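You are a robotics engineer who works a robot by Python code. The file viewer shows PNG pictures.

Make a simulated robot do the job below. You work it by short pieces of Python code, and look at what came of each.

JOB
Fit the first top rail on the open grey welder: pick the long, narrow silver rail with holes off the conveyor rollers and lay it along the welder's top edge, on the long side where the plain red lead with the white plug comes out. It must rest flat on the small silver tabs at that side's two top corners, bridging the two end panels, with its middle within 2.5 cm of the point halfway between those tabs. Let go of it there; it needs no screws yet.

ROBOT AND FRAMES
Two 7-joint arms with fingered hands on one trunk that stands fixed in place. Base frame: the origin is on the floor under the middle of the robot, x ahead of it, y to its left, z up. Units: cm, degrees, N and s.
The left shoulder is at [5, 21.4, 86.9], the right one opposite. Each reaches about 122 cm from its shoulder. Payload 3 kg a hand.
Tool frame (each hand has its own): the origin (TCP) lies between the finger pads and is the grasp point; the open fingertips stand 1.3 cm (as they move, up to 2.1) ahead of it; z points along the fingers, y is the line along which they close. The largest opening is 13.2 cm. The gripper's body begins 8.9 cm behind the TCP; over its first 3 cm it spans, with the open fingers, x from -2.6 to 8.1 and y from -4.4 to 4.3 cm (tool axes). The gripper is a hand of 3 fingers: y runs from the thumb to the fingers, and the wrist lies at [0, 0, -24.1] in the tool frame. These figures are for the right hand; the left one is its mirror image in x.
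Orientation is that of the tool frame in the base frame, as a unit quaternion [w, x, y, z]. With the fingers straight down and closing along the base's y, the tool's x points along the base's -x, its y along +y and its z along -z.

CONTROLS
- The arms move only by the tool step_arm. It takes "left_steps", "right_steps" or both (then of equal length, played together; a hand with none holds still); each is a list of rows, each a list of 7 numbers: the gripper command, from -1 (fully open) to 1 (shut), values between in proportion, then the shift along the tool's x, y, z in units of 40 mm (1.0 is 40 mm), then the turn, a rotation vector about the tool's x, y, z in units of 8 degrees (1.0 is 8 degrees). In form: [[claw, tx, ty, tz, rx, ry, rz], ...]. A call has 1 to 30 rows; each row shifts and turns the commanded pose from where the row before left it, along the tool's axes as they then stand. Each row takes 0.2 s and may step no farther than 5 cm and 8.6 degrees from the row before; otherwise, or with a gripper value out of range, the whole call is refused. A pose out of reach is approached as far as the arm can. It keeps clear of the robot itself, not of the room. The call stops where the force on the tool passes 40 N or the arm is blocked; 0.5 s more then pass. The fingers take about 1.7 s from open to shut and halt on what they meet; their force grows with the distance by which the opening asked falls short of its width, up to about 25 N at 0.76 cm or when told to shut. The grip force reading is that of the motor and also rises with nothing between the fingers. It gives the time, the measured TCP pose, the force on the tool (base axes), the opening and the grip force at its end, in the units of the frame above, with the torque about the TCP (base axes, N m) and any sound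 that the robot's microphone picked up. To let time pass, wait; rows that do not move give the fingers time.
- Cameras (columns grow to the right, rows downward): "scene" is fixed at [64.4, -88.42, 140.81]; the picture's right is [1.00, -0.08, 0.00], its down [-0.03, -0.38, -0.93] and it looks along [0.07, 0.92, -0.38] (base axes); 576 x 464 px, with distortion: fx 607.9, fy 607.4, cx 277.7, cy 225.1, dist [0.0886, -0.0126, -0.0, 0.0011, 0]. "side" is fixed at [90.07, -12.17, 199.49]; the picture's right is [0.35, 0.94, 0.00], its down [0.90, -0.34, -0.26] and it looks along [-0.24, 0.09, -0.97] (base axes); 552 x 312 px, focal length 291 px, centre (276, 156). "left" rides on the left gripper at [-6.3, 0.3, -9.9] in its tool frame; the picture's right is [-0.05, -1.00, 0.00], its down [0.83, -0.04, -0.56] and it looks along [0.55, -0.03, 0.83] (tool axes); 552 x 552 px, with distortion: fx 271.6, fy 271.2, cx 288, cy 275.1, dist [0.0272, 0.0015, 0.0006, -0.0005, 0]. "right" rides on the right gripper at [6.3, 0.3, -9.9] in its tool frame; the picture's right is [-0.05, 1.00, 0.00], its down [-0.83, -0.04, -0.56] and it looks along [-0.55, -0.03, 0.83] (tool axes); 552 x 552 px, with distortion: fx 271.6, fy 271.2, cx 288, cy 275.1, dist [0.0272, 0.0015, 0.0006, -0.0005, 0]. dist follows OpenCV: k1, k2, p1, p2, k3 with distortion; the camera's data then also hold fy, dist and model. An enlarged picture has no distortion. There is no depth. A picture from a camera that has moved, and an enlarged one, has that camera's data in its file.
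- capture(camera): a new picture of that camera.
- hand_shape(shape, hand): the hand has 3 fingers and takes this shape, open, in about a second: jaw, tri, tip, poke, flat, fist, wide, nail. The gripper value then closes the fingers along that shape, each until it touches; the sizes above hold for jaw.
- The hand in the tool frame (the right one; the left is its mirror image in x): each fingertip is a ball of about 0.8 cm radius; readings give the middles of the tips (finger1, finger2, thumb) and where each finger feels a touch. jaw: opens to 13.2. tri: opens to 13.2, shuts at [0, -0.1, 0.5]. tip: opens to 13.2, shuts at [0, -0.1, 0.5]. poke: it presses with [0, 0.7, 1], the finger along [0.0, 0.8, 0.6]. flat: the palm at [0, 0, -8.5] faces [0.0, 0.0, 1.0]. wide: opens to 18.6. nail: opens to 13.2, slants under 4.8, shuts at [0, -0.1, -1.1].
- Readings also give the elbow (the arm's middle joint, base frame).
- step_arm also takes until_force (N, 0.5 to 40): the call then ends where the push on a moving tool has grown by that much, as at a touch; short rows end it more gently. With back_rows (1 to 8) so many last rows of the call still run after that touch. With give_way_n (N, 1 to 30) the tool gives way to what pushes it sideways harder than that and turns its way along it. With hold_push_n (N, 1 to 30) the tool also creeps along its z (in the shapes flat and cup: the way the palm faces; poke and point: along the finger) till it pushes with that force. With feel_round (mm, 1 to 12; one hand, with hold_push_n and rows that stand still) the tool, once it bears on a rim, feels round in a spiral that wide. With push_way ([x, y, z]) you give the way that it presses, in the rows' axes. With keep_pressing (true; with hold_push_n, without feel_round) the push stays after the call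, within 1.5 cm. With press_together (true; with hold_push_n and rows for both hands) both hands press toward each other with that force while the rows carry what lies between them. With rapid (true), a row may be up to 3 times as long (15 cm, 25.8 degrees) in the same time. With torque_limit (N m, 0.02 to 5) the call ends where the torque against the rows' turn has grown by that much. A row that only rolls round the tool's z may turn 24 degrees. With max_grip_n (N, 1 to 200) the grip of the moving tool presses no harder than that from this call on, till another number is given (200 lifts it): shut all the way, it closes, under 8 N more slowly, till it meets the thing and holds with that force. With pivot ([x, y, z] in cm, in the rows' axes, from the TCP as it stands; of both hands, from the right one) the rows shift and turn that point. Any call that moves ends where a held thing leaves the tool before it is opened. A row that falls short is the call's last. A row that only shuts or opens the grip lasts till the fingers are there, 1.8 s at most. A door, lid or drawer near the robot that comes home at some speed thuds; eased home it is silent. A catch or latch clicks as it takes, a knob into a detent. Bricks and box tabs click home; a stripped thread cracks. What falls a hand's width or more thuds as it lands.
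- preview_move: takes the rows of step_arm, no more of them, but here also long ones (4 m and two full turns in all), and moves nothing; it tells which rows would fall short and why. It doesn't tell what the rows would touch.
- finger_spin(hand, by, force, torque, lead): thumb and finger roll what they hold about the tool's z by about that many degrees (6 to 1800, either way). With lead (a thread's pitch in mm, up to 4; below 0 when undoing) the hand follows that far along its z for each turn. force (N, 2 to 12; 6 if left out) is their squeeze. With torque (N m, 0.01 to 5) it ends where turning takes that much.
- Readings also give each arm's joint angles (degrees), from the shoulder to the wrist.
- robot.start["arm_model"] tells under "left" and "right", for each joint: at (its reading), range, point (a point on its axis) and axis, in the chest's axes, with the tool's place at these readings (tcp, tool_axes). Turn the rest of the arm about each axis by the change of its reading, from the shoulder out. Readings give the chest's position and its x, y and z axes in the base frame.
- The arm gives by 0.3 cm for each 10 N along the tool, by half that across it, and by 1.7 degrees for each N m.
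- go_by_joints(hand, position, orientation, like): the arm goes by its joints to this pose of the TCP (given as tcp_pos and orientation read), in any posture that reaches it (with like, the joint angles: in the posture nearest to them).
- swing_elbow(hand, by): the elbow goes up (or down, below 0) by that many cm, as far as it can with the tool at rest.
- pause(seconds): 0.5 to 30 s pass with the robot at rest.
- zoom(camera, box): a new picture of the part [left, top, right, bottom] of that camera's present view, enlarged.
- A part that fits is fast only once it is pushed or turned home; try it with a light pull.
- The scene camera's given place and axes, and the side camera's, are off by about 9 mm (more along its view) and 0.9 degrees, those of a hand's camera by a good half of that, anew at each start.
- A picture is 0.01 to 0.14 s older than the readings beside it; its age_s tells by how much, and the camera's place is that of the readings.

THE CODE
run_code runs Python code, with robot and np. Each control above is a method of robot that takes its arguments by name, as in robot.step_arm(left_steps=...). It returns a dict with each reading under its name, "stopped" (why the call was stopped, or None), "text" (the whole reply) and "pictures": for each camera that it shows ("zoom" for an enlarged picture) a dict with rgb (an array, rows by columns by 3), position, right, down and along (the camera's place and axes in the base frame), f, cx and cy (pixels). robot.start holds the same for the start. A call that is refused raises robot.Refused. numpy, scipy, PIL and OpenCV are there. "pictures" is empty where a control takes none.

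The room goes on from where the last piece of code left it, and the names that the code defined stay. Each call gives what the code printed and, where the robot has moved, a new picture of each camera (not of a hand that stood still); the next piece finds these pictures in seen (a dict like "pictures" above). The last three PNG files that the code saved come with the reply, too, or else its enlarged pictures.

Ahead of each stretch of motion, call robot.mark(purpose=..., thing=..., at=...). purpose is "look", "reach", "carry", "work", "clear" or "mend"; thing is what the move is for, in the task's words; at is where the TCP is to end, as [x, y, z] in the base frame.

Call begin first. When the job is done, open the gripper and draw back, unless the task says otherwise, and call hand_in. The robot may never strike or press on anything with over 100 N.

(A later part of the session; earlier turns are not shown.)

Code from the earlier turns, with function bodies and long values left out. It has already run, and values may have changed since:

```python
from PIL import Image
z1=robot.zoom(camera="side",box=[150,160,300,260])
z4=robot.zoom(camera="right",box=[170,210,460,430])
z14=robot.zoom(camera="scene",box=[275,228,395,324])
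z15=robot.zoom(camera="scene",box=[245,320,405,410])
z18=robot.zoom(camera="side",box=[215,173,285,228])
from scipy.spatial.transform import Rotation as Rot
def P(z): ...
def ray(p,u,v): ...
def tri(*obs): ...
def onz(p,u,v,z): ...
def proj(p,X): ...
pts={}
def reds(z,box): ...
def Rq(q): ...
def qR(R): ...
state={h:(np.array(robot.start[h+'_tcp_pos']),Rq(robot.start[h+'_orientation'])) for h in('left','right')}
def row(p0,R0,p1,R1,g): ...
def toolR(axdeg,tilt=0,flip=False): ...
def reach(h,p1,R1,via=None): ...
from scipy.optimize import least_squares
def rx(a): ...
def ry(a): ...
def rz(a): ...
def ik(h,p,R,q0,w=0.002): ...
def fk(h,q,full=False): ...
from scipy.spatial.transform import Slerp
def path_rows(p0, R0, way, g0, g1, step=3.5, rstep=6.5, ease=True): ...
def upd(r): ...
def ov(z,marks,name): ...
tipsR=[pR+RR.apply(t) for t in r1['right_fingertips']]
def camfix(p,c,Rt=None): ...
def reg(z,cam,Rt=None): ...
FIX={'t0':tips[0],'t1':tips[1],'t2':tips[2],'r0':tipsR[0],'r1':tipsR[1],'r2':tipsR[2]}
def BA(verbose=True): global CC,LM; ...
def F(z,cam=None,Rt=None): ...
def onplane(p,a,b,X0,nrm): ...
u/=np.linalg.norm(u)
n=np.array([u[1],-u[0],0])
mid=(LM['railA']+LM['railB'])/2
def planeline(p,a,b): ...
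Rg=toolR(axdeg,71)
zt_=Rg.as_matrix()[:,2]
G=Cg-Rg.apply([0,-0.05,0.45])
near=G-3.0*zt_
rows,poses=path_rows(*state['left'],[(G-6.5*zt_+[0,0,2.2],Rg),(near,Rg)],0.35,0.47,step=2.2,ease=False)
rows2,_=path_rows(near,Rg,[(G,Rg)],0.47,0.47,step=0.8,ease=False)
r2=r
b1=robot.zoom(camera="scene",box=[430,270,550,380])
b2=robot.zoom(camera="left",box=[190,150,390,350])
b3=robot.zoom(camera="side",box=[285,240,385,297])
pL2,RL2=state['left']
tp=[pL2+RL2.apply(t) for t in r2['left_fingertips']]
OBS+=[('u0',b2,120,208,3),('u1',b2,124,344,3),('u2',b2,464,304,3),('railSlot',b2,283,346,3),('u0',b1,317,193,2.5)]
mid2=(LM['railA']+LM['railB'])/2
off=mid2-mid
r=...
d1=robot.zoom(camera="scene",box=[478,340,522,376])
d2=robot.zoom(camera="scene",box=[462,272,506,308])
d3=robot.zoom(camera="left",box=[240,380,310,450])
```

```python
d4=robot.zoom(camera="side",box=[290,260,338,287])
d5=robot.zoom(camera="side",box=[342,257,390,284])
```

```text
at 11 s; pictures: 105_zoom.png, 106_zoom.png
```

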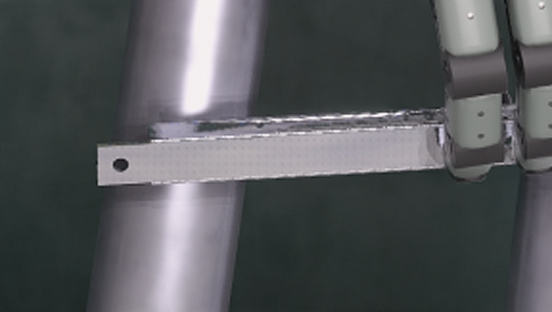

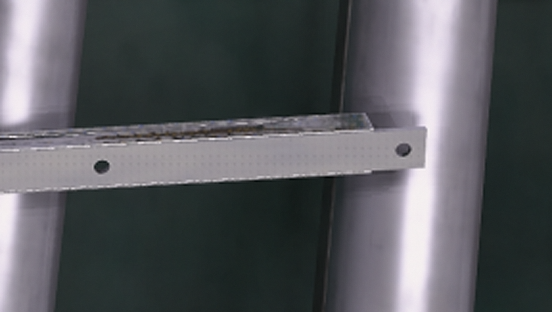

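```python
HL=14.71
RM={'hA':(0,-HL,0),'hB':(0,HL,0),'eAn':(-.75,-15.5,0),'eAf':(.75,-15.5,0),'eBn':(-.75,15.5,0),'eBf':(.75,15.5,0),
'fAnb':(-.85,-13.75,-.82),'fBnb':(-.85,13.75,-.82),'fBnt':(-.85,13.75,0),'fAnt':(-.85,-13.75,0),'fAft':(.85,-13.75,0),'fBft':(.85,13.75,0),'h':(0,4.6,0)}
def fitrail(ob,c0,R0):
    def f(x):
        R=Rot.from_rotvec(x[3:])*R0
        return np.concatenate([(proj(p,x[:3]+R.apply(RM[k]))-[a,b])/s for k,p,a,b,s in ob])
    s=least_squares(f,np.r_[c0,0,0,0]);print('res',s.fun.round(1))
    return s.x[:3],Rot.from_rotvec(s.x[3:])*R0
def frame(u_):
    u_=u_/np.linalg.norm(u_);n_=np.cross(u_,[0,0,1.]);n_/=np.linalg.norm(n_);return Rot.from_matrix(np.c_[n_,u_,np.cross(n_,u_)])
pL3,RL3=state['left']
D1,D2,D3,D4,D5=F(d1,'scene'),F(d2,'scene'),F(d3,'left',RL3),F(d4,'side'),F(d5,'side')
ob=[('hA',D1,254,297,2),('eAn',D1,213,301,2),('eAf',D1,309,363,2),('fAnb',D1,147,261,3),('hB',D2,243,115,2),('eBn',D2,200,70,2),('eBf',D2,277,120,2),('fBnb',D2,169,157,3),
('hA',D4,120,165,1.5),('hB',D5,403,150,1.5),('h',D5,101,167,1.5),('fBnt',D3,209,447,6),('fBnb',D3,298,471,6)]
c,R=fitrail(ob,mid2,frame(u))
print(c,(frame(u).inv()*R).as_euler('zxy',degrees=True))
cin=RL3.inv().apply(c-pL3);Rin=RL3.inv()*R;print('in hand',cin,Rin.as_matrix().round(3))
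tm=(LM['nearFront']+LM['nearRear'])/2;Rw=frame(LM['nearRear']-LM['nearFront']);print(tm,Rw.as_matrix().round(3))
def handfor(cw,Rr): 
    Rh=Rr*Rin.inv();return cw-Rh.apply(cin),Rh
pP,RP=handfor(tm+[0,0,.15],Rw);print(pP,RP.as_matrix().round(3),np.degrees(np.arcsin(RP.as_matrix()[2,2])))
for q0 in([-58,15,8,27,31,-28,-23],[-45,20,0,20,30,-28,-23]):
    q,e1,e2=ik('left',pP,RP,np.array(q0,float));print(q,e1,e2);print(fk('left',q,True)[2])
print(reach('left',pP,RP,via=[(np.array([98,4,100.]),toolR(12,80)),(np.array([80,-10,116.]),RP)])['text'])
```

```text
res [-0.2 -0.2 -1.   0.   0.5  0.1  0.9  0.3 -0.5  1.3 -0.4  0.7 -0.3 -0.
  0.8 -1.3 -0.2  0.   0.2  1.1  0.2  0.7 -0.1  0.7 -1.2  0.5]
[111.43   6.55  81.18] [-4.29  2.43 30.34]
in hand [2.27 0.43 0.61] [[-0.07  1.   -0.04]
 [-0.2   0.03  0.98]
 [ 0.98  0.08  0.2 ]]
[ 70.   -25.28 105.49] [[ 0.98  0.21  0.  ]
 [-0.21  0.98  0.  ]
 [ 0.   -0.    1.  ]]
[ 69.18 -27.48 105.19] [[ 0.14 -0.19  0.97]
 [ 0.99  0.07 -0.13]
 [-0.04  0.98  0.2 ]] 11.579269163044229
[-61.56  15.8    9.83  26.54  34.08 -29.8  -22.62] 2.854515998204873e-05 0.00010535492122131087
[[  5.01  21.34  86.97]
 [  5.01  21.34  95.47]
 [  5.99  19.53 102.76]
 [  7.88  16.04 109.21]
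 [ 10.54  11.13 114.34]
 [ 14.29   6.92 119.39]
 [ 19.03   3.52 124.22]
 [ 24.37  -1.54 126.05]
 [ 29.17  -7.19 124.49]
 [ 32.42 -12.24 119.88]
 [ 33.45 -15.62 113.18]
 [ 34.33 -18.54 107.39]
 [ 38.88 -21.94 102.37]
 [ 45.74 -24.44 100.35]
 [ 51.56 -25.2  101.56]
 [ 69.18 -27.48 105.19]]
[-58.72  16.     5.48  26.55  39.78 -29.07 -19.57] 9.80216857715796e-05 0.0002777008768386385
[[  5.01  21.34  86.97]
 [  5.01  21.34  95.47]
 [  6.09  19.56 102.75]
 [  8.18  16.13 109.18]
 [ 11.1   11.32 114.25]
 [ 14.63   6.9  119.29]
 [ 18.73   2.93 124.27]
 [ 23.57  -2.56 126.21]
 [ 28.14  -8.42 124.7 ]
 [ 31.46 -13.39 120.06]
 [ 32.85 -16.45 113.26]
 [ 34.04 -19.08 107.4 ]
 [ 38.8  -22.14 102.36]
 [ 45.74 -24.44 100.35]
 [ 51.56 -25.2  101.56]
 [ 69.18 -27.48 105.19]]
every row is in reach
left fingertips at the last pose, as now bent (base frame): [[69.2, -28.7, 106.2], [69.6, -26.4, 106.2], [69.5, -27.6, 104.4]]
at 11 s; pictures: scene, side
```

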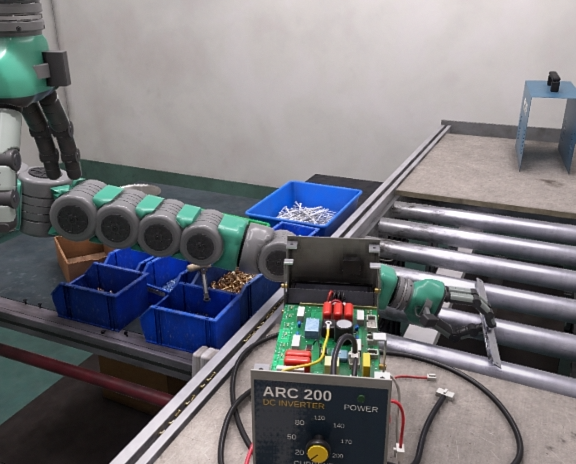

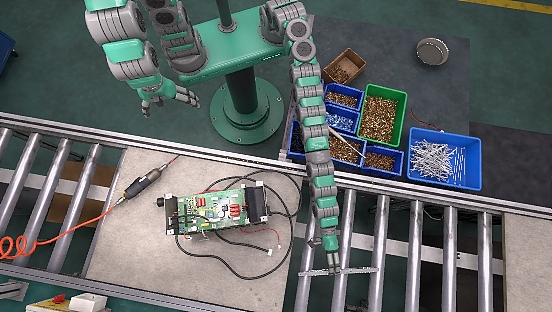

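```python
W1=np.array([104.5,5.5,91.]);R1_=toolR(11,77)
rows,poses=path_rows(*state['left'],[(pL3+[-0.6,0.1,2.5],Slerp([0,1],Rot.concatenate([RL3,R1_]))(0.15)),(W1,R1_)],1,1,step=2.0)
print(len(rows),robot.preview_move(left_steps=rows)['text'].split('\n')[0])
robot.mark(purpose="carry",thing="silver rail with holes",at=[float(x) for x in W1])
r=robot.step_arm(left_steps=rows);upd(r);r4=r
pL4,RL4=state['left']
cw=pL4+RL4.apply(cin);Rr=RL4*Rin
S=F(r['pictures']['scene'],'scene')
def box(p,X,w,h=None):
    a,b=proj(p,X);h=h or w;return [int(a-w/2),int(b-h/2),int(a+w/2),int(b+h/2)]
e1=robot.zoom(camera="scene",box=box(S,cw,130,110))
ov(e1,[proj(F(e1,'scene'),cw+Rr.apply(v)) for v in RM.values()],'o1.png')
e2=robot.zoom(camera="side",box=box(F(r['pictures']['side'],'side'),cw,110,62))
ov(e2,[proj(F(e2,'side'),cw+Rr.apply(v)) for v in RM.values()],'o2.png')
```

```text
8 every row is in reach
time_s: 12.9
left_tcp_pos: [104.59, 5.49, 90.98]
left_orientation: [0.479, 0.607, 0.497, 0.394]
left_ft_force: [0.5, 0.3, -1.8]
left_moment: [0.0, -0.01, 0.04]
left_opening: 0.8
left_grasp_force: 15.0
left_shape: jaw
left_fingertips: [[-1.26, 0.94, 0.45], [1.21, 0.93, 0.41], [-0.04, -0.77, 0.1]]
left_touch: [[-1.26, 0.3, 0.32], [1.09, 0.29, 0.19], [-0.01, -0.58, 0.14]]
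left_joint angles: [8.3, 24.2, -12.7, 12.3, 8.5, -6.7, 0.1]
left_elbow: [56.24, 15.35, 110.33]
right_tcp_pos: [45.51, -27.87, 120.28]
right_orientation: [0.001, 0.052, 0.999, 0.0]
right_ft_force: [-0.8, 0.5, -0.4]
right_moment: [0.0, 0.0, -0.03]
right_opening: 13.17
right_grasp_force: 0.0
right_shape: jaw
right_fingertips: [[1.18, 7.4, 0.53], [-1.18, 7.44, 0.46], [0.03, -7.5, 0.35]]
right_joint angles: [7.1, 1.1, 1.1, 18.3, -2.3, 34.5, -91.8]
right_elbow: [20.58, -24.48, 149.91]
left joints allow a turn about the tool's z of: [310.0, -320.0]
chest position: [0.01, -0.04, 95.47]
chest axes: [[1.0, 0.0, 0.0], [0.0, 1.0, 0.0], [0.0, 0.0, 1.0]]
Traceback (most recent call last):
  File "code28", line 9, in <module>
    S=F(r['pictures']['scene'],'scene')
        ~~~~~~~~~~~~~^^^^^^^^^
KeyError: 'scene'
at 13 s; pictures: scene, left, side
```

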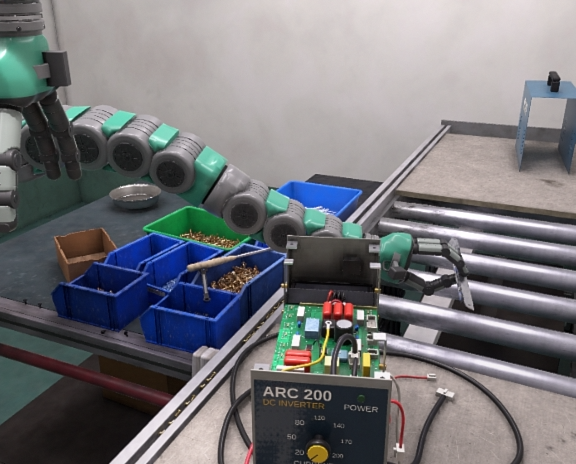

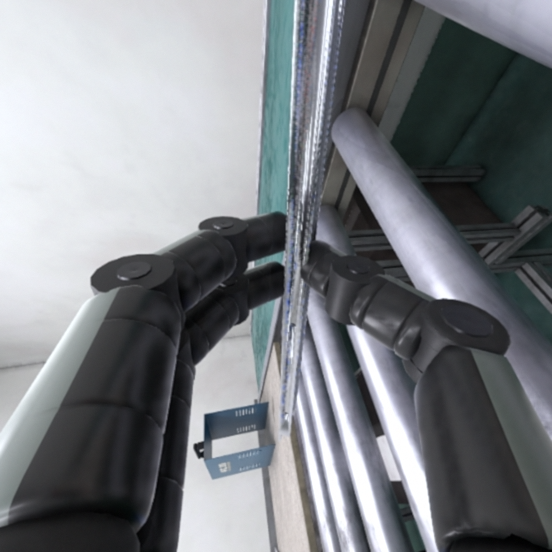

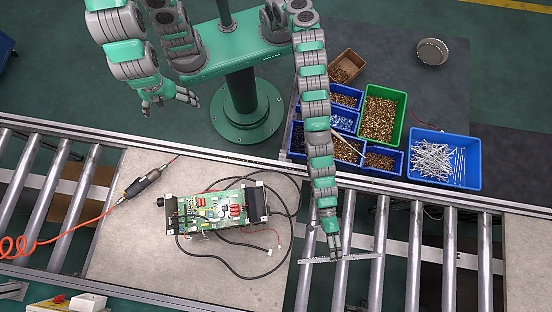

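```python
SC=F(robot.start['pictures']['scene'],'scene');SD=F(robot.start['pictures']['side'],'side')
def box(p,X,w,h=None):
    a,b=proj(p,X);h=h or w;return [int(a-w/2),int(b-h/2),int(a+w/2),int(b+h/2)]
e1=robot.zoom(camera="scene",box=box(SC,cw,100,84))
e2=robot.zoom(camera="side",box=box(SD,cw,96,54))
e3=robot.zoom(camera="left",box=[250,375,320,445])
```

```text
at 13 s; pictures: 112_zoom.png, 113_zoom.png, 114_zoom.png
```

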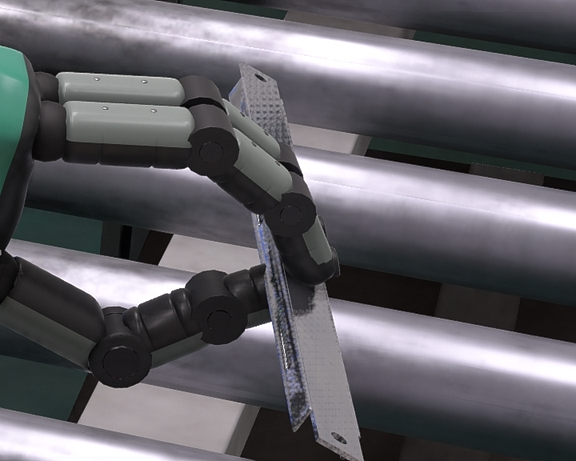

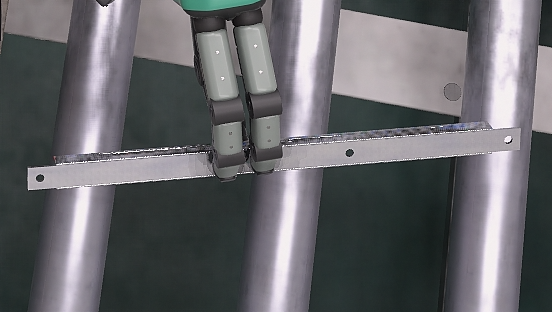

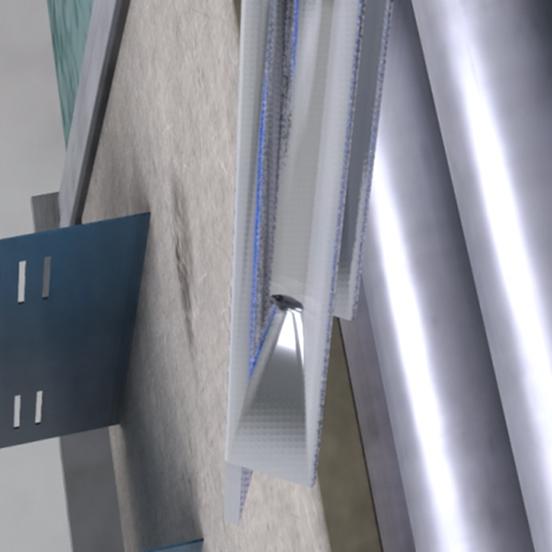

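```python
RM['fBfb']=(.85,13.75,-.82)
E1,E2,E3=F(e1,'scene'),F(e2,'side'),F(e3,'left',RL4)
ob=[('hA',E1,339,437,1.2),('eAn',E1,318,439,1.5),('fAnb',E1,294,431,2),('hB',E1,260,76,1.2),('eBn',E1,241,64,1.5),('fBnb',E1,229,95,2),
('hA',E2,40,178,1),('hB',E2,508,140,1),('h',E2,350,153,1),('fBnt',E3,226,461,5),('fBnb',E3,314,486,5),('fBfb',E3,352,320,5)]
c,R=fitrail(ob,cw,Rr)
cin=RL4.inv().apply(c-pL4);Rin=RL4.inv()*R;print('in hand',cin,Rin.as_matrix().round(3))
pP,RP=handfor(tm+[0,0,.15],Rw);print(pP,RP.as_matrix().round(3),np.degrees(np.arcsin(RP.as_matrix()[2,2])))
xt=RL4.as_matrix()[:,0];FG={}
for k,(a,b,xo) in {'th PIP':(121,361,-1.1),'th DIP':(224,320,-1.0),'f PIP':(211,154,-2.3),'f DIP':(292,213,-2.2)}.items():
    X=RL4.inv().apply(onplane(E1,a,b,pL4+xo*xt,xt)-pL4);FG[k]=X;print(k,X,'at seat',Rw.inv().apply(pP+RP.apply(X*[0,1,1])-tm))
Z4=F(z4,'right',Rq(robot.start['right_orientation']))
for k,o in {'board front near corner':[(Z4,137,277),(F(z1),128,116)],'board rear near corner':[(Z4,413,287),(F(z18),236,86),(F(z14),50,369)],'white cap':[(Z4,291,310),(F(z1),244,121),(F(z15),183,150)],'red cap':[(Z4,245,317),(F(z1),209,131),(F(z15),191,187)]}.items():
    X,e=tri(*o);print(k,Rw.inv().apply(X-tm),e)
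hov=pP+[0,0,3.0]
sl=Slerp([0,1],Rot.concatenate([RL4,RP]))
rows,poses=path_rows(pL4,RL4,[([93,5.5,106],sl(0.3)),([81,-2.5,114],sl(0.6)),([72,-18,113.5],sl(0.92)),(hov,RP)],1,1,step=3.0)
print(len(rows),robot.preview_move(left_steps=rows)['text'].split('\n')[0])
q=np.array(r4['left_joint angles']);LR=fk('right',r4['right_joint angles'],True)[2];LR=np.vstack([LR[:15],np.linspace(LR[14],LR[14]-[0,0,9],4),tipsR,np.array(tipsR)+[0,0,5]])
def wdist(X):
    Y=Rw.inv().apply(np.atleast_2d(X)-tm);lo=np.array([-1,-16.2,-26]);hi=np.array([12.4,16.2,0.8]);return np.linalg.norm(np.maximum(0,np.maximum(lo-Y,Y-hi)),axis=1).min()
for p,R_ in poses:
    q,e1_,e2_=ik('left',p,R_,q);L=fk('left',q,True)[2]
    rail=p+R_.apply(cin+Rin.apply([[0,s,-.8] for s in np.linspace(-15.5,15.5,12)]))
    th=p+R_.apply([[0,-5.3,-4.5],[0,-3.3,-1.2],[-8,-2,-10],[0,-4.5,-10]])
    print(p,q.round(0),'rail',round(wdist(rail),1),'thumb',round(wdist(th),1),'arm',round(wdist(L[:15]),1),'right arm',round(np.linalg.norm(L[3:,None]-LR[None],axis=2).min(),1))
```

```text
res [-0.4  0.5  0.  -0.8  0.1 -0.1  0.3  1.1 -0.1 -2.4  0.4 -0.6 -0.8  0.5
  0.5  1.2 -0.9  0.9  1.5  1.5  0.3  0.9  0.  -0.9]
in hand [2.25 0.26 0.74] [[-0.1   0.99  0.  ]
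 [-0.21 -0.02  0.98]
 [ 0.97  0.09  0.22]]
[ 69.08 -27.43 105.21] [[ 0.12 -0.21  0.97]
 [ 0.99  0.02 -0.12]
 [ 0.    0.98  0.22]] 12.46531911220953
th PIP [-1.1  -4.14 -4.11] at seat [-3.56 -2.58 -5.2 ]
th DIP [-1.   -1.86 -1.43] at seat [-1.43 -2.38 -2.39]
f PIP [-2.3   4.15 -4.09] at seat [-5.31 -2.77  2.9 ]
f DIP [-2.2   2.85 -1.01] at seat [-2.04 -2.46  2.29]
board front near corner [ -0.32 -13.88  -6.26] [0.06 0.06]
board rear near corner [-0.3   8.7  -6.33] [0.01 0.03 0.02]
white cap [ 2.09 -1.17 -5.63] [0.05 0.02 0.04]
red cap [ 2.64 -4.85 -4.85] [0.24 0.13 0.21]
24 every row is in reach
[103.94   5.62  91.96] [  9.  24. -13.  13.   9.  -7.   1.] rail 15.8 thumb 13.7 arm 20.7 right arm 37.5
[102.62   5.86  93.92] [  9.  22. -14.  15.   9.  -8.   4.] rail 14.6 thumb 13.2 arm 20.6 right arm 36.4
[100.96   6.11  96.34] [  9.  20. -15.  16.   8.  -9.   7.] rail 13.2 thumb 12.8 arm 20.4 right arm 35.2
[99.27  6.27 98.7 ] [  8.  19. -15.  18.   8. -10.  10.] rail 11.8 thumb 12.5 arm 20.2 right arm 34.0
[ 97.51   6.28 100.99] [  7.  17. -15.  20.   8. -11.  12.] rail 10.3 thumb 12.2 arm 19.9 right arm 33.0
[ 95.68   6.11 103.19] [  6.  16. -16.  21.   8. -12.  14.] rail 8.8 thumb 11.6 arm 19.3 right arm 32.0
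[ 93.76   5.72 105.25] [  4.  15. -16.  22.   9. -13.  15.] rail 7.1 thumb 10.7 arm 18.4 right arm 30.7
[ 91.73   5.05 107.17] [  2.  13. -16.  24.  11. -14.  16.] rail 5.3 thumb 9.6 arm 17.6 right arm 29.4
[ 89.61   4.11 108.93] [ -0.  12. -16.  25.  13. -15.  17.] rail 4.2 thumb 8.3 arm 16.8 right arm 28.1
[ 87.45   2.89 110.5 ] [ -3.  11. -17.  26.  16. -15.  17.] rail 4.4 thumb 7.0 arm 16.1 right arm 26.9
[ 85.3    1.41 111.86] [ -6.  10. -17.  27.  19. -16.  17.] rail 5.3 thumb 5.9 arm 15.5 right arm 25.5
[ 83.19  -0.32 113.01] [-10.   9. -18.  28.  24. -16.  16.] rail 6.5 thumb 5.2 arm 15.2 right arm 23.9
[ 81.19  -2.29 113.92] [-13.   9. -19.  29.  28. -16.  15.] rail 7.3 thumb 5.7 arm 15.0 right arm 22.2
[ 79.33  -4.49 114.58] [-17.   9. -20.  29.  34. -17.  14.] rail 7.9 thumb 6.5 arm 15.1 right arm 20.3
[ 77.61  -6.87 114.98] [-20.   9. -21.  29.  40. -17.  12.] rail 8.3 thumb 4.4 arm 15.4 right arm 18.3
[ 76.05  -9.38 115.11] [-24.   9. -22.  29.  46. -17.   9.] rail 8.4 thumb 3.1 arm 16.0 right arm 16.1
[ 74.65 -11.97 114.95] [-27.   9. -22.  29.  52. -17.   6.] rail 8.2 thumb 3.0 arm 16.5 right arm 14.1
[ 73.4  -14.59 114.52] [-30.  10. -22.  29.  57. -18.   2.] rail 7.8 thumb 2.8 arm 16.7 right arm 12.7
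[ 72.31 -17.19 113.79] [-33.  11. -22.  28.  61. -19.  -2.] rail 7.1 thumb 2.5 arm 16.8 right arm 12.1
[ 71.38 -19.72 112.77] [-35.  12. -21.  28.  64. -20.  -6.] rail 6.1 thumb 2.3 arm 16.9 right arm 12.2
[ 70.58 -22.18 111.5 ] [-37.  13. -20.  27.  67. -21.  -9.] rail 4.8 thumb 1.7 arm 16.9 right arm 13.1
[ 69.87 -24.58 110.06] [-39.  14. -20.  26.  69. -22. -12.] rail 3.4 thumb 0.3 arm 16.9 right arm 14.4
[ 69.34 -26.48 108.84] [-40.  15. -19.  25.  71. -22. -14.] rail 2.2 thumb 0.0 arm 17.0 right arm 15.9
[ 69.08 -27.43 108.21] [-40.  15. -19.  25.  71. -23. -15.] rail 1.5 thumb 0.0 arm 17.1 right arm 16.7
at 13 s; pictures: scene, side
```

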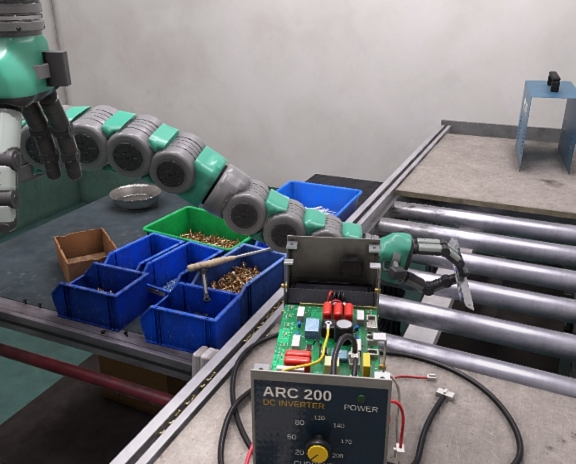

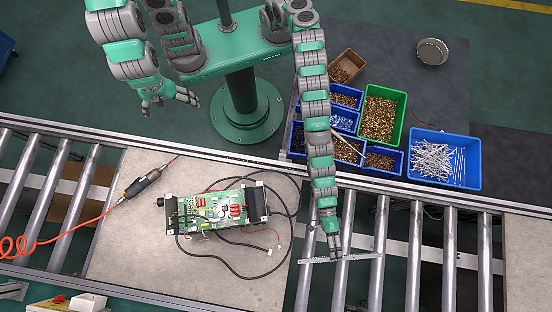

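```python
rows,poses=path_rows(pL4,RL4,[([93,6,106],sl(0.3)),([80.5,-2,114.3],sl(0.6)),([71.5,-18,113.7],sl(0.92)),(hov,RP)],1,1,step=2.7)
print(len(rows),robot.preview_move(left_steps=rows)['text'].split('\n')[0])
robot.mark(purpose="carry",thing="silver rail with holes",at=[float(x) for x in hov])
r=robot.step_arm(left_steps=rows);upd(r);r5=r
pL5,RL5=state['left'];cw=pL5+RL5.apply(cin);Rr=RL5*Rin
f1=robot.zoom(camera="scene",box=[225,225,345,395])
f2=robot.zoom(camera="side",box=[155,160,275,228])
f3=robot.zoom(camera="right",box=[200,300,480,470])
```

```text
27 every row is in reach
time_s: 18.8
left_tcp_pos: [69.34, -27.65, 108.2]
left_orientation: [0.582, 0.467, 0.415, 0.521]
left_ft_force: [0.1, 0.1, -1.4]
left_moment: [-0.01, 0.0, -0.01]
left_opening: 0.66
left_grasp_force: 14.9
left_shape: jaw
left_fingertips: [[-1.26, 0.94, 0.45], [1.18, 0.78, 0.45], [0.02, -0.78, 0.11]]
left_touch: [[-1.2, 0.27, 0.19], [1.11, 0.31, 0.2], [0.03, -0.65, 0.24]]
left_joint angles: [-38.2, 15.4, -21.5, 24.2, 74.4, -22.3, -16.6]
left_elbow: [24.87, -16.59, 118.87]
right_tcp_pos: [45.51, -27.88, 120.28]
right_orientation: [0.001, 0.052, 0.999, 0.0]
right_ft_force: [0.9, -0.3, 0.2]
right_moment: [-0.02, 0.01, 0.0]
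right_opening: 13.17
right_grasp_force: 0.1
right_shape: jaw
right_fingertips: [[1.18, 7.4, 0.53], [-1.18, 7.44, 0.46], [0.03, -7.5, 0.35]]
right_joint angles: [7.1, 1.1, 1.1, 18.3, -2.3, 34.5, -91.8]
right_elbow: [20.58, -24.48, 149.91]
left joints allow a turn about the tool's z of: [150.0, -190.0]
chest position: [0.01, -0.04, 95.47]
chest axes: [[1.0, 0.0, 0.0], [0.0, 1.0, 0.0], [0.0, 0.0, 1.0]]
at 19 s; pictures: scene, left, side, 119_zoom.png, 120_zoom.png, 121_zoom.png
```

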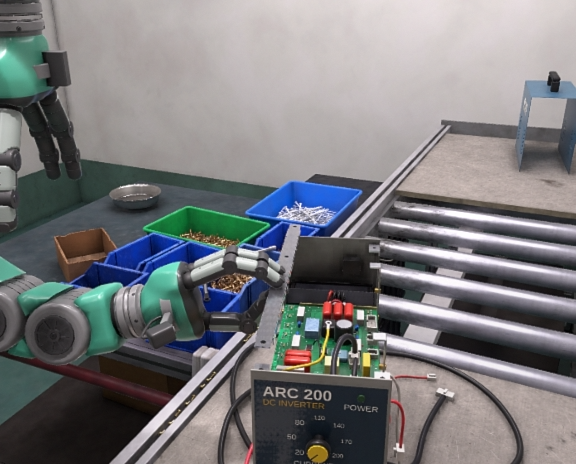

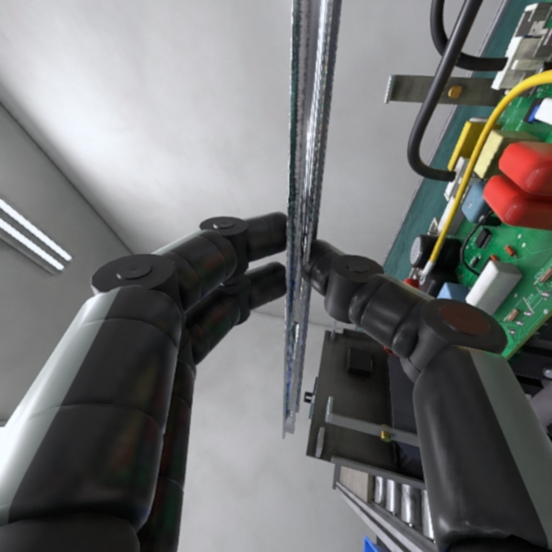

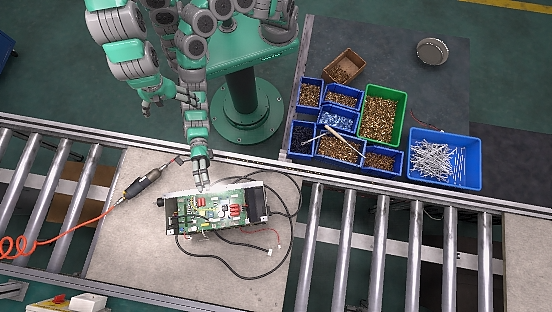

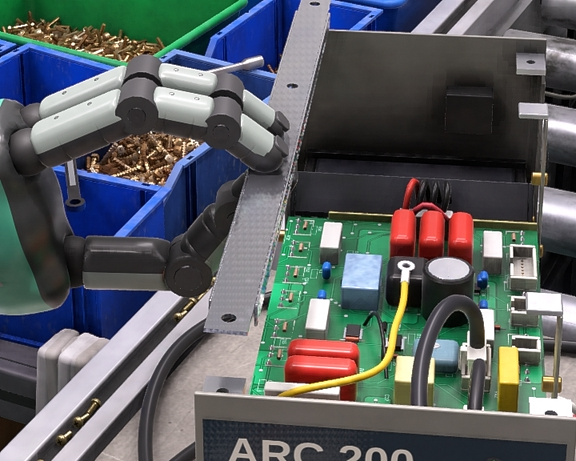

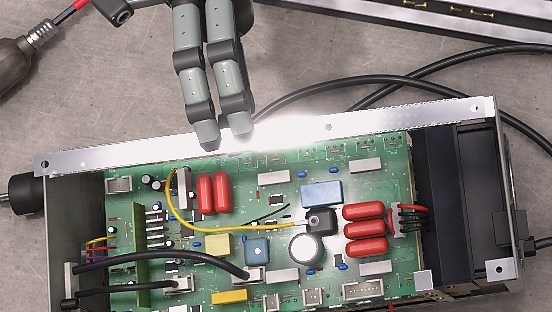

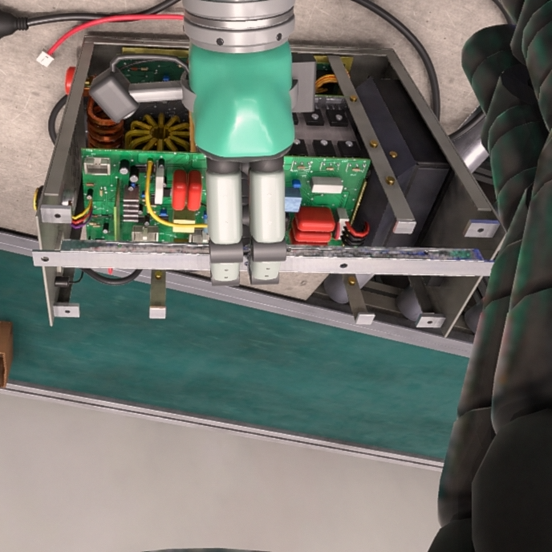

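```python
g1=robot.zoom(camera="scene",box=[236,325,306,385])
g2=robot.zoom(camera="scene",box=[270,218,325,264])
g3=robot.zoom(camera="left",box=[270,385,360,475])
```

```text
at 19 s; pictures: 123_zoom.png, 124_zoom.png, 125_zoom.png
```

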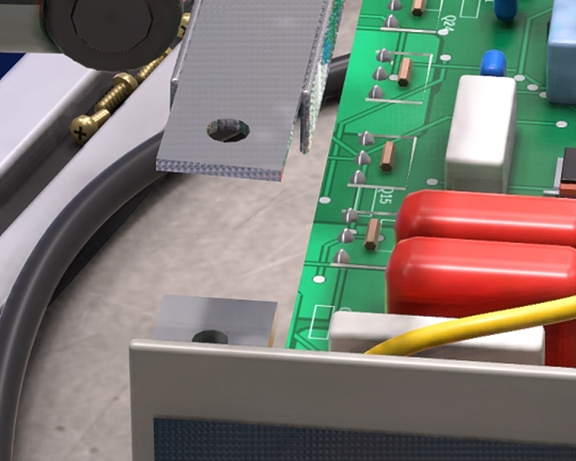

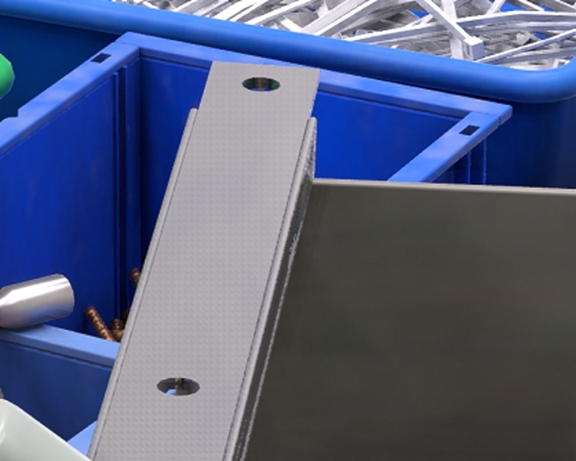

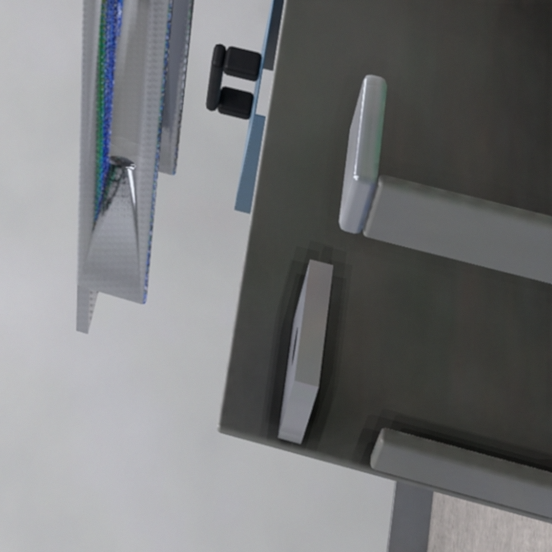

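```python
g4=robot.zoom(camera="right",box=[205,335,275,405])
g5=robot.zoom(camera="right",box=[385,345,465,425])
g6=robot.zoom(camera="side",box=[155,182,203,209])
```

```text
at 19 s; pictures: 126_zoom.png, 127_zoom.png, 128_zoom.png
```

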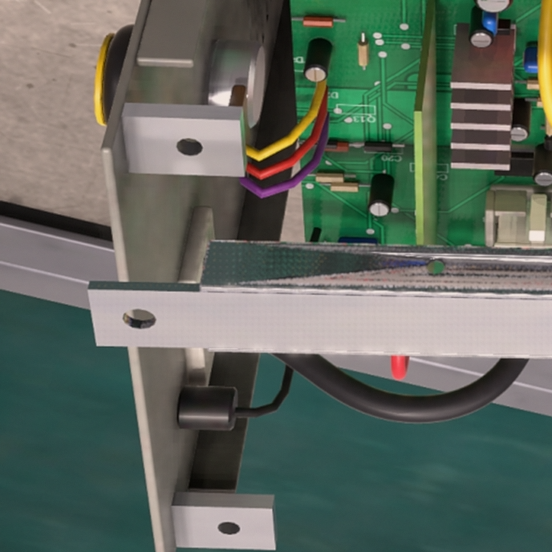

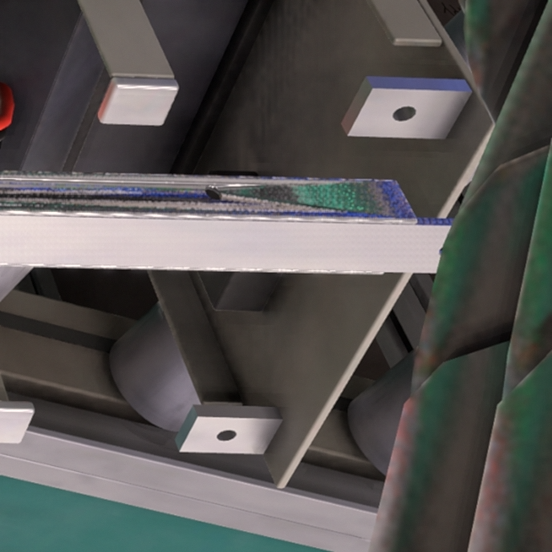

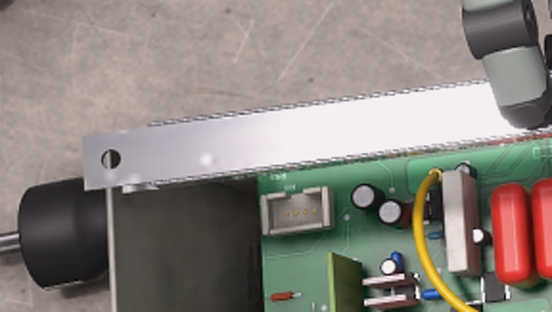

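```python
g7=robot.zoom(camera="side",box=[222,172,270,199])
```

```text
at 19 s; pictures: 129_zoom.png
```

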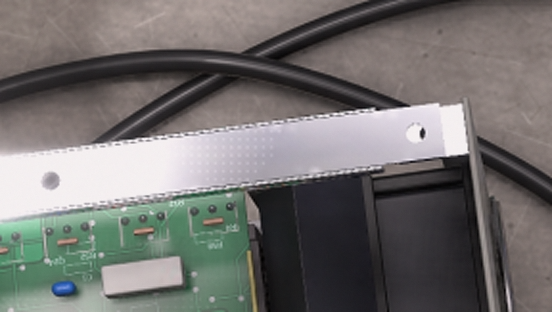

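```python
RR0=Rq(robot.start['right_orientation'])
reg(g1,'scene');reg(g2,'scene');reg(g3,'left',RL5);reg(g4,'right',RR0);reg(g5,'right',RR0);reg(g6,'side');reg(g7,'side')
pts.update({'hA5':cw+Rr.apply(RM['hA']),'hB5':cw+Rr.apply(RM['hB']),'h5':cw+Rr.apply(RM['h'])})
reg(f3,'right',RR0)
OBS+=[('nearFront',g4,189,147,1.5),('farFront',g4,229,528,1.5),('nearRear',g5,404,113,1.5),('farRear',g5,227,435,1.5),('nearFront',g1,210,339,2),('nearRear',g3,294,347,4),
('hA5',g1,228,130,1.5),('hA5',g4,139,319,1.5),('hA5',g6,111,158,1.5),('hB5',g2,261,84,1.5),('hB5',g7,416,132,1.5),('h5',g2,178,386,1.5),('h5',g7,50,181,1.5),('h5',f3,343,265.5,1)]
BA(False)
tm=(LM['nearFront']+LM['nearRear'])/2;Rw=frame(LM['nearRear']-LM['nearFront'])
def W(X): return Rw.inv().apply(X-tm)
for k in('nearFront','nearRear','postNearRear','hA5','hB5','h5'):print(k,W(LM[k]))
G1,G2,G3,G4,G5,G6,G7=[F(g) for g in(g1,g2,g3,g4,g5,g6,g7)]
ob=[('hA',G1,228,130,1.5),('eAn',G1,157,159,2),('eAf',G1,282,168,2),('hB',G2,261,84,1.5),('eBn',G2,213,62,2),('eBf',G2,319,68,2),('h',G2,178,386,2),
('hA',G4,139,319,1.5),('eAn',G4,89,289,2),('eAf',G4,96,345,2),('hA',G6,111,158,1.5),('hB',G7,416,132,1.5),('fBnt',G3,78,286,5),('fBnb',G3,146,303,5),('fBfb',G3,175,174,5),('fBnb',G5,396,180,3),('fAnb',G4,211,241,3)]
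c,R=fitrail(ob,cw,Rr)
print('rail in welder frame',W(c),(Rw.inv()*R).as_euler('zxy',degrees=True))
cin=RL5.inv().apply(c-pL5);Rin=RL5.inv()*R;print('in hand',cin,Rin.as_matrix().round(3))
zt=tm[2]
for k,(p,a,b) in {'cap outer-front(right cam)':(G5,112,91),'cap outer-rear':(G5,177,93),'cap inner-front':(G5,100,122),'cap inner-rear':(G5,163,124),
 'cap FL':(F(z14),44,163),'cap FR':(F(z14),86,164),'cap BL':(F(z14),48,149),'cap BR':(F(z14),89,150),
 'tab outer-front':(G5,369,91),'tab outer-rear':(G5,472,92),'tab inner-front':(G5,349,136),'tab inner-rear':(G5,446,138),
 'ftab outer-front':(G4,124,116),'ftab outer-rear':(G4,242,118),'ftab inner-front':(G4,129,172),'ftab inner-rear':(G4,244,176)}.items():print(k,W(onz(p,a,b,zt)))
print('cmd vs meas',hov,pL5,np.degrees((RP.inv()*RL5).as_rotvec()))
```

```text
nearFront [ -0.   -14.73   0.  ]
nearRear [-0.   14.73  0.  ]
postNearRear [ 0.09  9.38 -0.02]
hA5 [  0.32 -14.97   3.2 ]
hB5 [ 0.41 14.49  2.81]
h5 [0.38 4.34 2.95]
res [ 0.4 -1.  -0.2  0.5 -0.3  0.3 -0.1  1.  -0.   0.1  0.6 -0.4  0.2  0.3
  1.2 -0.5 -1.2 -0.7 -0.3  0.5  0.8  0.5 -0.3  0.7 -0.2  1.  -1.1  1.1
 -1.2 -0.   0.9  0.5 -1.7  0.6]
rail in welder frame [ 0.37 -0.23  2.99] [-0.19 -0.77  0.35]
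in hand [2.13 0.09 0.82] [[-0.1   0.99  0.02]
 [-0.22 -0.04  0.97]
 [ 0.97  0.1   0.23]]
cap outer-front(right cam) [-0.37  8.7  -0.  ]
cap outer-rear [-0.37 10.01 -0.  ]
cap inner-front [ 0.57  8.72 -0.  ]
cap inner-rear [ 0.56 10.   -0.  ]
cap FL [-0.46  8.89 -0.  ]
cap FR [ 0.69  8.95 -0.  ]
cap BL [-0.45  9.79 -0.  ]
cap BR [ 0.68  9.85 -0.  ]
tab outer-front [-0.62 13.79 -0.  ]
tab outer-rear [-0.7  15.84 -0.  ]
tab inner-front [ 0.74 13.87 -0.  ]
tab inner-rear [ 0.71 15.85 -0.  ]
ftab outer-front [ -0.74 -15.77   0.  ]
ftab outer-rear [ -0.79 -13.77   0.  ]
ftab inner-front [  0.69 -15.8    0.  ]
ftab inner-rear [  0.69 -13.82   0.  ]
cmd vs meas [ 69.08 -27.43 108.21] [ 69.34 -27.65 108.2 ] [-0.23  0.23  0.06]
at 19 s; pictures: none, as the robot has not moved
```

```python
def target(dn,du,dz): return handfor(tm+Rw.apply([dn,du,dz]),Rw)
p6,R6=target(0.04,0,1.25)
pm,Rm=target(0.08,-0.03,2.1)
rows,_=path_rows(pL5,RL5,[(pm,Rm),(p6,R6)],1,1,step=0.5,ease=False)
robot.mark(purpose="carry",thing="silver rail with holes",at=[float(x) for x in p6])
r=robot.step_arm(left_steps=rows);upd(r);r6=r
pL6,RL6=state['left'];print(p6,pL6-p6,np.degrees((R6.inv()*RL6).as_rotvec()))
def shots(tag):
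    global SH
    pL,RL_=state['left']
    SH={'sA':F(robot.zoom(camera="scene",box=[236,335,296,385]),'scene'),'sB':F(robot.zoom(camera="scene",box=[268,226,323,272]),'scene'),
    'rA':F(robot.zoom(camera="right",box=[205,325,265,385]),'right',RR0),'rB':F(robot.zoom(camera="right",box=[390,335,465,410]),'right',RR0),
    'tA':F(robot.zoom(camera="side",box=[155,182,203,209]),'side'),'tB':F(robot.zoom(camera="side",box=[222,172,270,199]),'side'),
    'l':F(robot.zoom(camera="left",box=[265,385,345,465]),'left',RL_)}
    cw=pL+RL_.apply(cin);Rr=RL_*Rin;print('predicted',W(cw),(Rw.inv()*Rr).as_euler('zxy',degrees=True))
    for k,p in SH.items():print(k,{m:proj(p,cw+Rr.apply(RM[m])).round(0).tolist() for m in RM if m[:2] in('hA','hB') and 0<proj(p,cw+Rr.apply(RM[m]))[0]<576 and 0<proj(p,cw+Rr.apply(RM[m]))[1]<552})
    def cat(a,b):
        h=max(a.shape[0],b.shape[0]);pad=lambda x:np.pad(x,((0,h-x.shape[0]),(0,0),(0,0)));return np.hstack([pad(a),pad(b)])
    Image.fromarray(cat(SH['sA']['rgb'],SH['sB']['rgb'])).save(tag+'_scene.png')
    Image.fromarray(cat(SH['rA']['rgb'],SH['rB']['rgb'])).save(tag+'_right.png')
    Image.fromarray(cat(np.vstack([SH['tA']['rgb'],SH['tB']['rgb']]),SH['l']['rgb'])).save(tag+'_top_left.png')
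shots('h')
```

```text
time_s: 19.9
left_tcp_pos: [68.91, -27.38, 106.49]
left_orientation: [0.582, 0.467, 0.41, 0.525]
left_ft_force: [-0.1, -0.2, -1.1]
left_moment: [-0.02, 0.02, 0.01]
left_opening: 0.67
left_grasp_force: 15.6
left_shape: jaw
left_fingertips: [[-1.17, 0.72, 0.48], [1.18, 0.78, 0.45], [0.02, -0.78, 0.11]]
left_touch: [[-1.2, 0.32, 0.22], [1.06, 0.27, 0.29], [-0.05, -0.65, 0.32]]
left_joint angles: [-38.4, 15.9, -21.9, 24.5, 74.3, -23.1, -14.8]
left_elbow: [25.0, -16.9, 117.53]
right_tcp_pos: [45.51, -27.88, 120.29]
right_orientation: [0.001, 0.052, 0.999, 0.0]
right_ft_force: [-0.6, 0.2, -0.2]
right_moment: [-0.01, -0.01, 0.0]
right_opening: 13.17
right_grasp_force: 0.1
right_shape: jaw
right_fingertips: [[1.18, 7.4, 0.53], [-1.18, 7.44, 0.46], [0.03, -7.5, 0.35]]
right_joint angles: [7.1, 1.1, 1.1, 18.3, -2.3, 34.5, -91.8]
right_elbow: [20.58, -24.48, 149.91]
left joints allow a turn about the tool's z of: [150.0, -190.0]
chest position: [0.01, -0.04, 95.47]
chest axes: [[1.0, 0.0, 0.0], [0.0, 1.0, 0.0], [0.0, 0.0, 1.0]]
[ 69.08 -27.35 106.42] [-0.17 -0.03  0.07] [-0.07 -0.14 -0.22]
predicted [-0.11 -0.06  1.31] [-0.19 -0.18 -0.08]
sA {'hA': [222.0, 204.0]}
sB {'hB': [248.0, 101.0]}
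rA {'hA': [199.0, 330.0]}
rB {'hB': [423.0, 247.0]}
tA {'hA': [142.0, 149.0]}
tB {'hB': [423.0, 125.0]}
l {'hB': [121.0, 273.0]}
at 20 s; pictures: scene, left, side, h_scene.png, h_right.png, h_top_left.png
```

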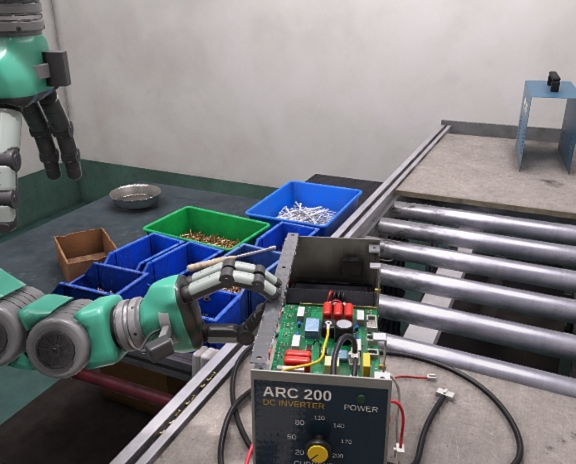

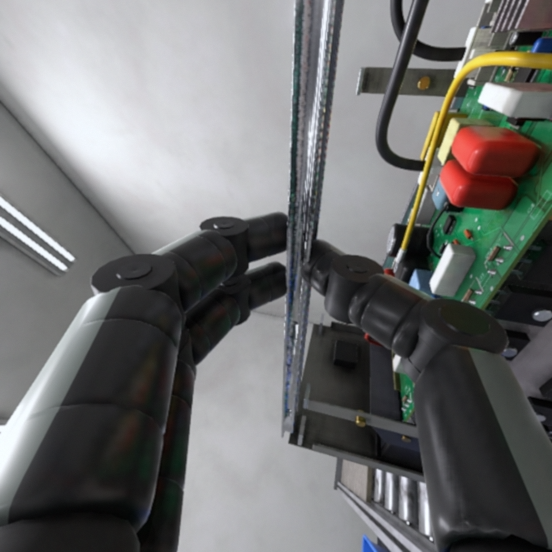

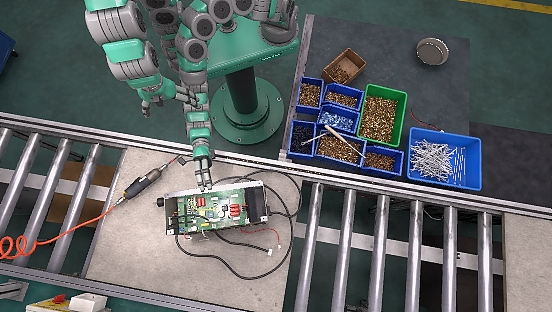

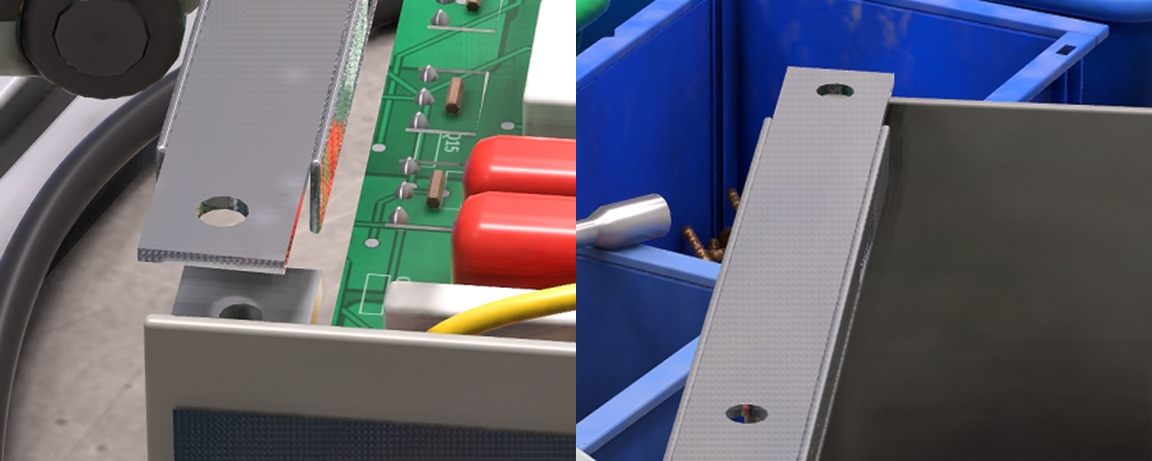

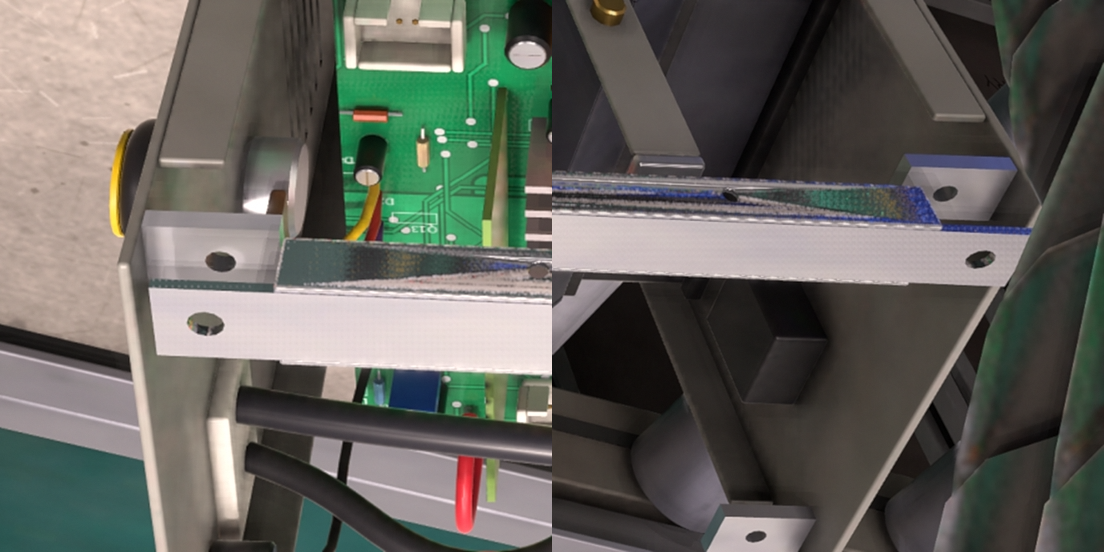

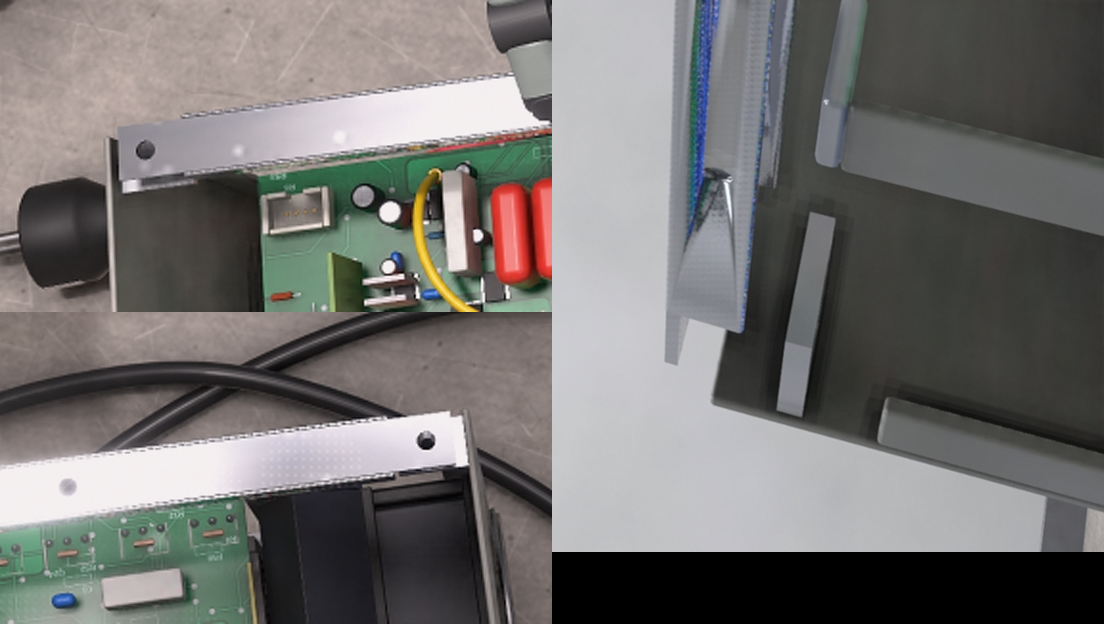

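```python
A,eA=tri((SH['sA'],223,211),(SH['rA'],205,324),(SH['tA'],145,150));B,eB=tri((SH['sB'],835-576,90),(SH['rB'],980-552,260),(SH['tB'],426,440-312))
print(W(A),eA,W(B),eB)
ob=[('hA',SH['sA'],223,211,1.5),('eAn',SH['sA'],138,248,2),('eAf',SH['sA'],285,261,2),('hB',SH['sB'],259,90,1.5),('eBn',SH['sB'],211,66,2),('eBf',SH['sB'],318,73,2),('h',SH['sB'],170,413,2),
('hA',SH['rA'],205,324,1.5),('hB',SH['rB'],428,260,1.5),('hA',SH['tA'],145,150,1.5),('hB',SH['tB'],426,128,1.5),('fBnb',SH['rB'],368,186,3),('fAnb',SH['rA'],287,239,3),('fBnb',SH['l'],192,333,5),('fBfb',SH['l'],222,190,8)]
c,R=fitrail(ob,pL6+RL6.apply(cin),RL6*Rin)
print('rail in welder frame',W(c),(Rw.inv()*R).as_euler('zxy',degrees=True))
print([ (k,W(c+R.apply(RM[k]))) for k in('fAnb','fBnb')])
cin=RL6.inv().apply(c-pL6);Rin=RL6.inv()*R;print(cin,Rin.as_matrix().round(3))
```

```text
[ -0.16 -14.72   1.24] [0.01 0.01 0.01] [ 0.08 14.73  1.42] [0.02 0.01 0.02]
res [ 0.4 -0.9 -0.   0.7 -0.1 -0.3 -0.3  1.2  0.3  0.5 -0.1 -0.4  0.2  0.4
  1.1 -0.8 -0.5 -2.   0.9 -0.2 -0.1  0.4  1.4  0.5 -2.1  0.4 -5.  -2.
 -2.6 -2.1]
rail in welder frame [-0.05  0.02  1.3 ] [-0.45  0.29  0.25]
[('fAnb', array([ -1.01, -13.72,   0.42])), ('fBnb', array([-0.79, 13.78,  0.55]))]
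[2.21 0.06 0.89] [[-0.11  0.99  0.01]
 [-0.23 -0.03  0.97]
 [ 0.97  0.1   0.23]]
at 20 s; pictures: none, as the robot has not moved
```

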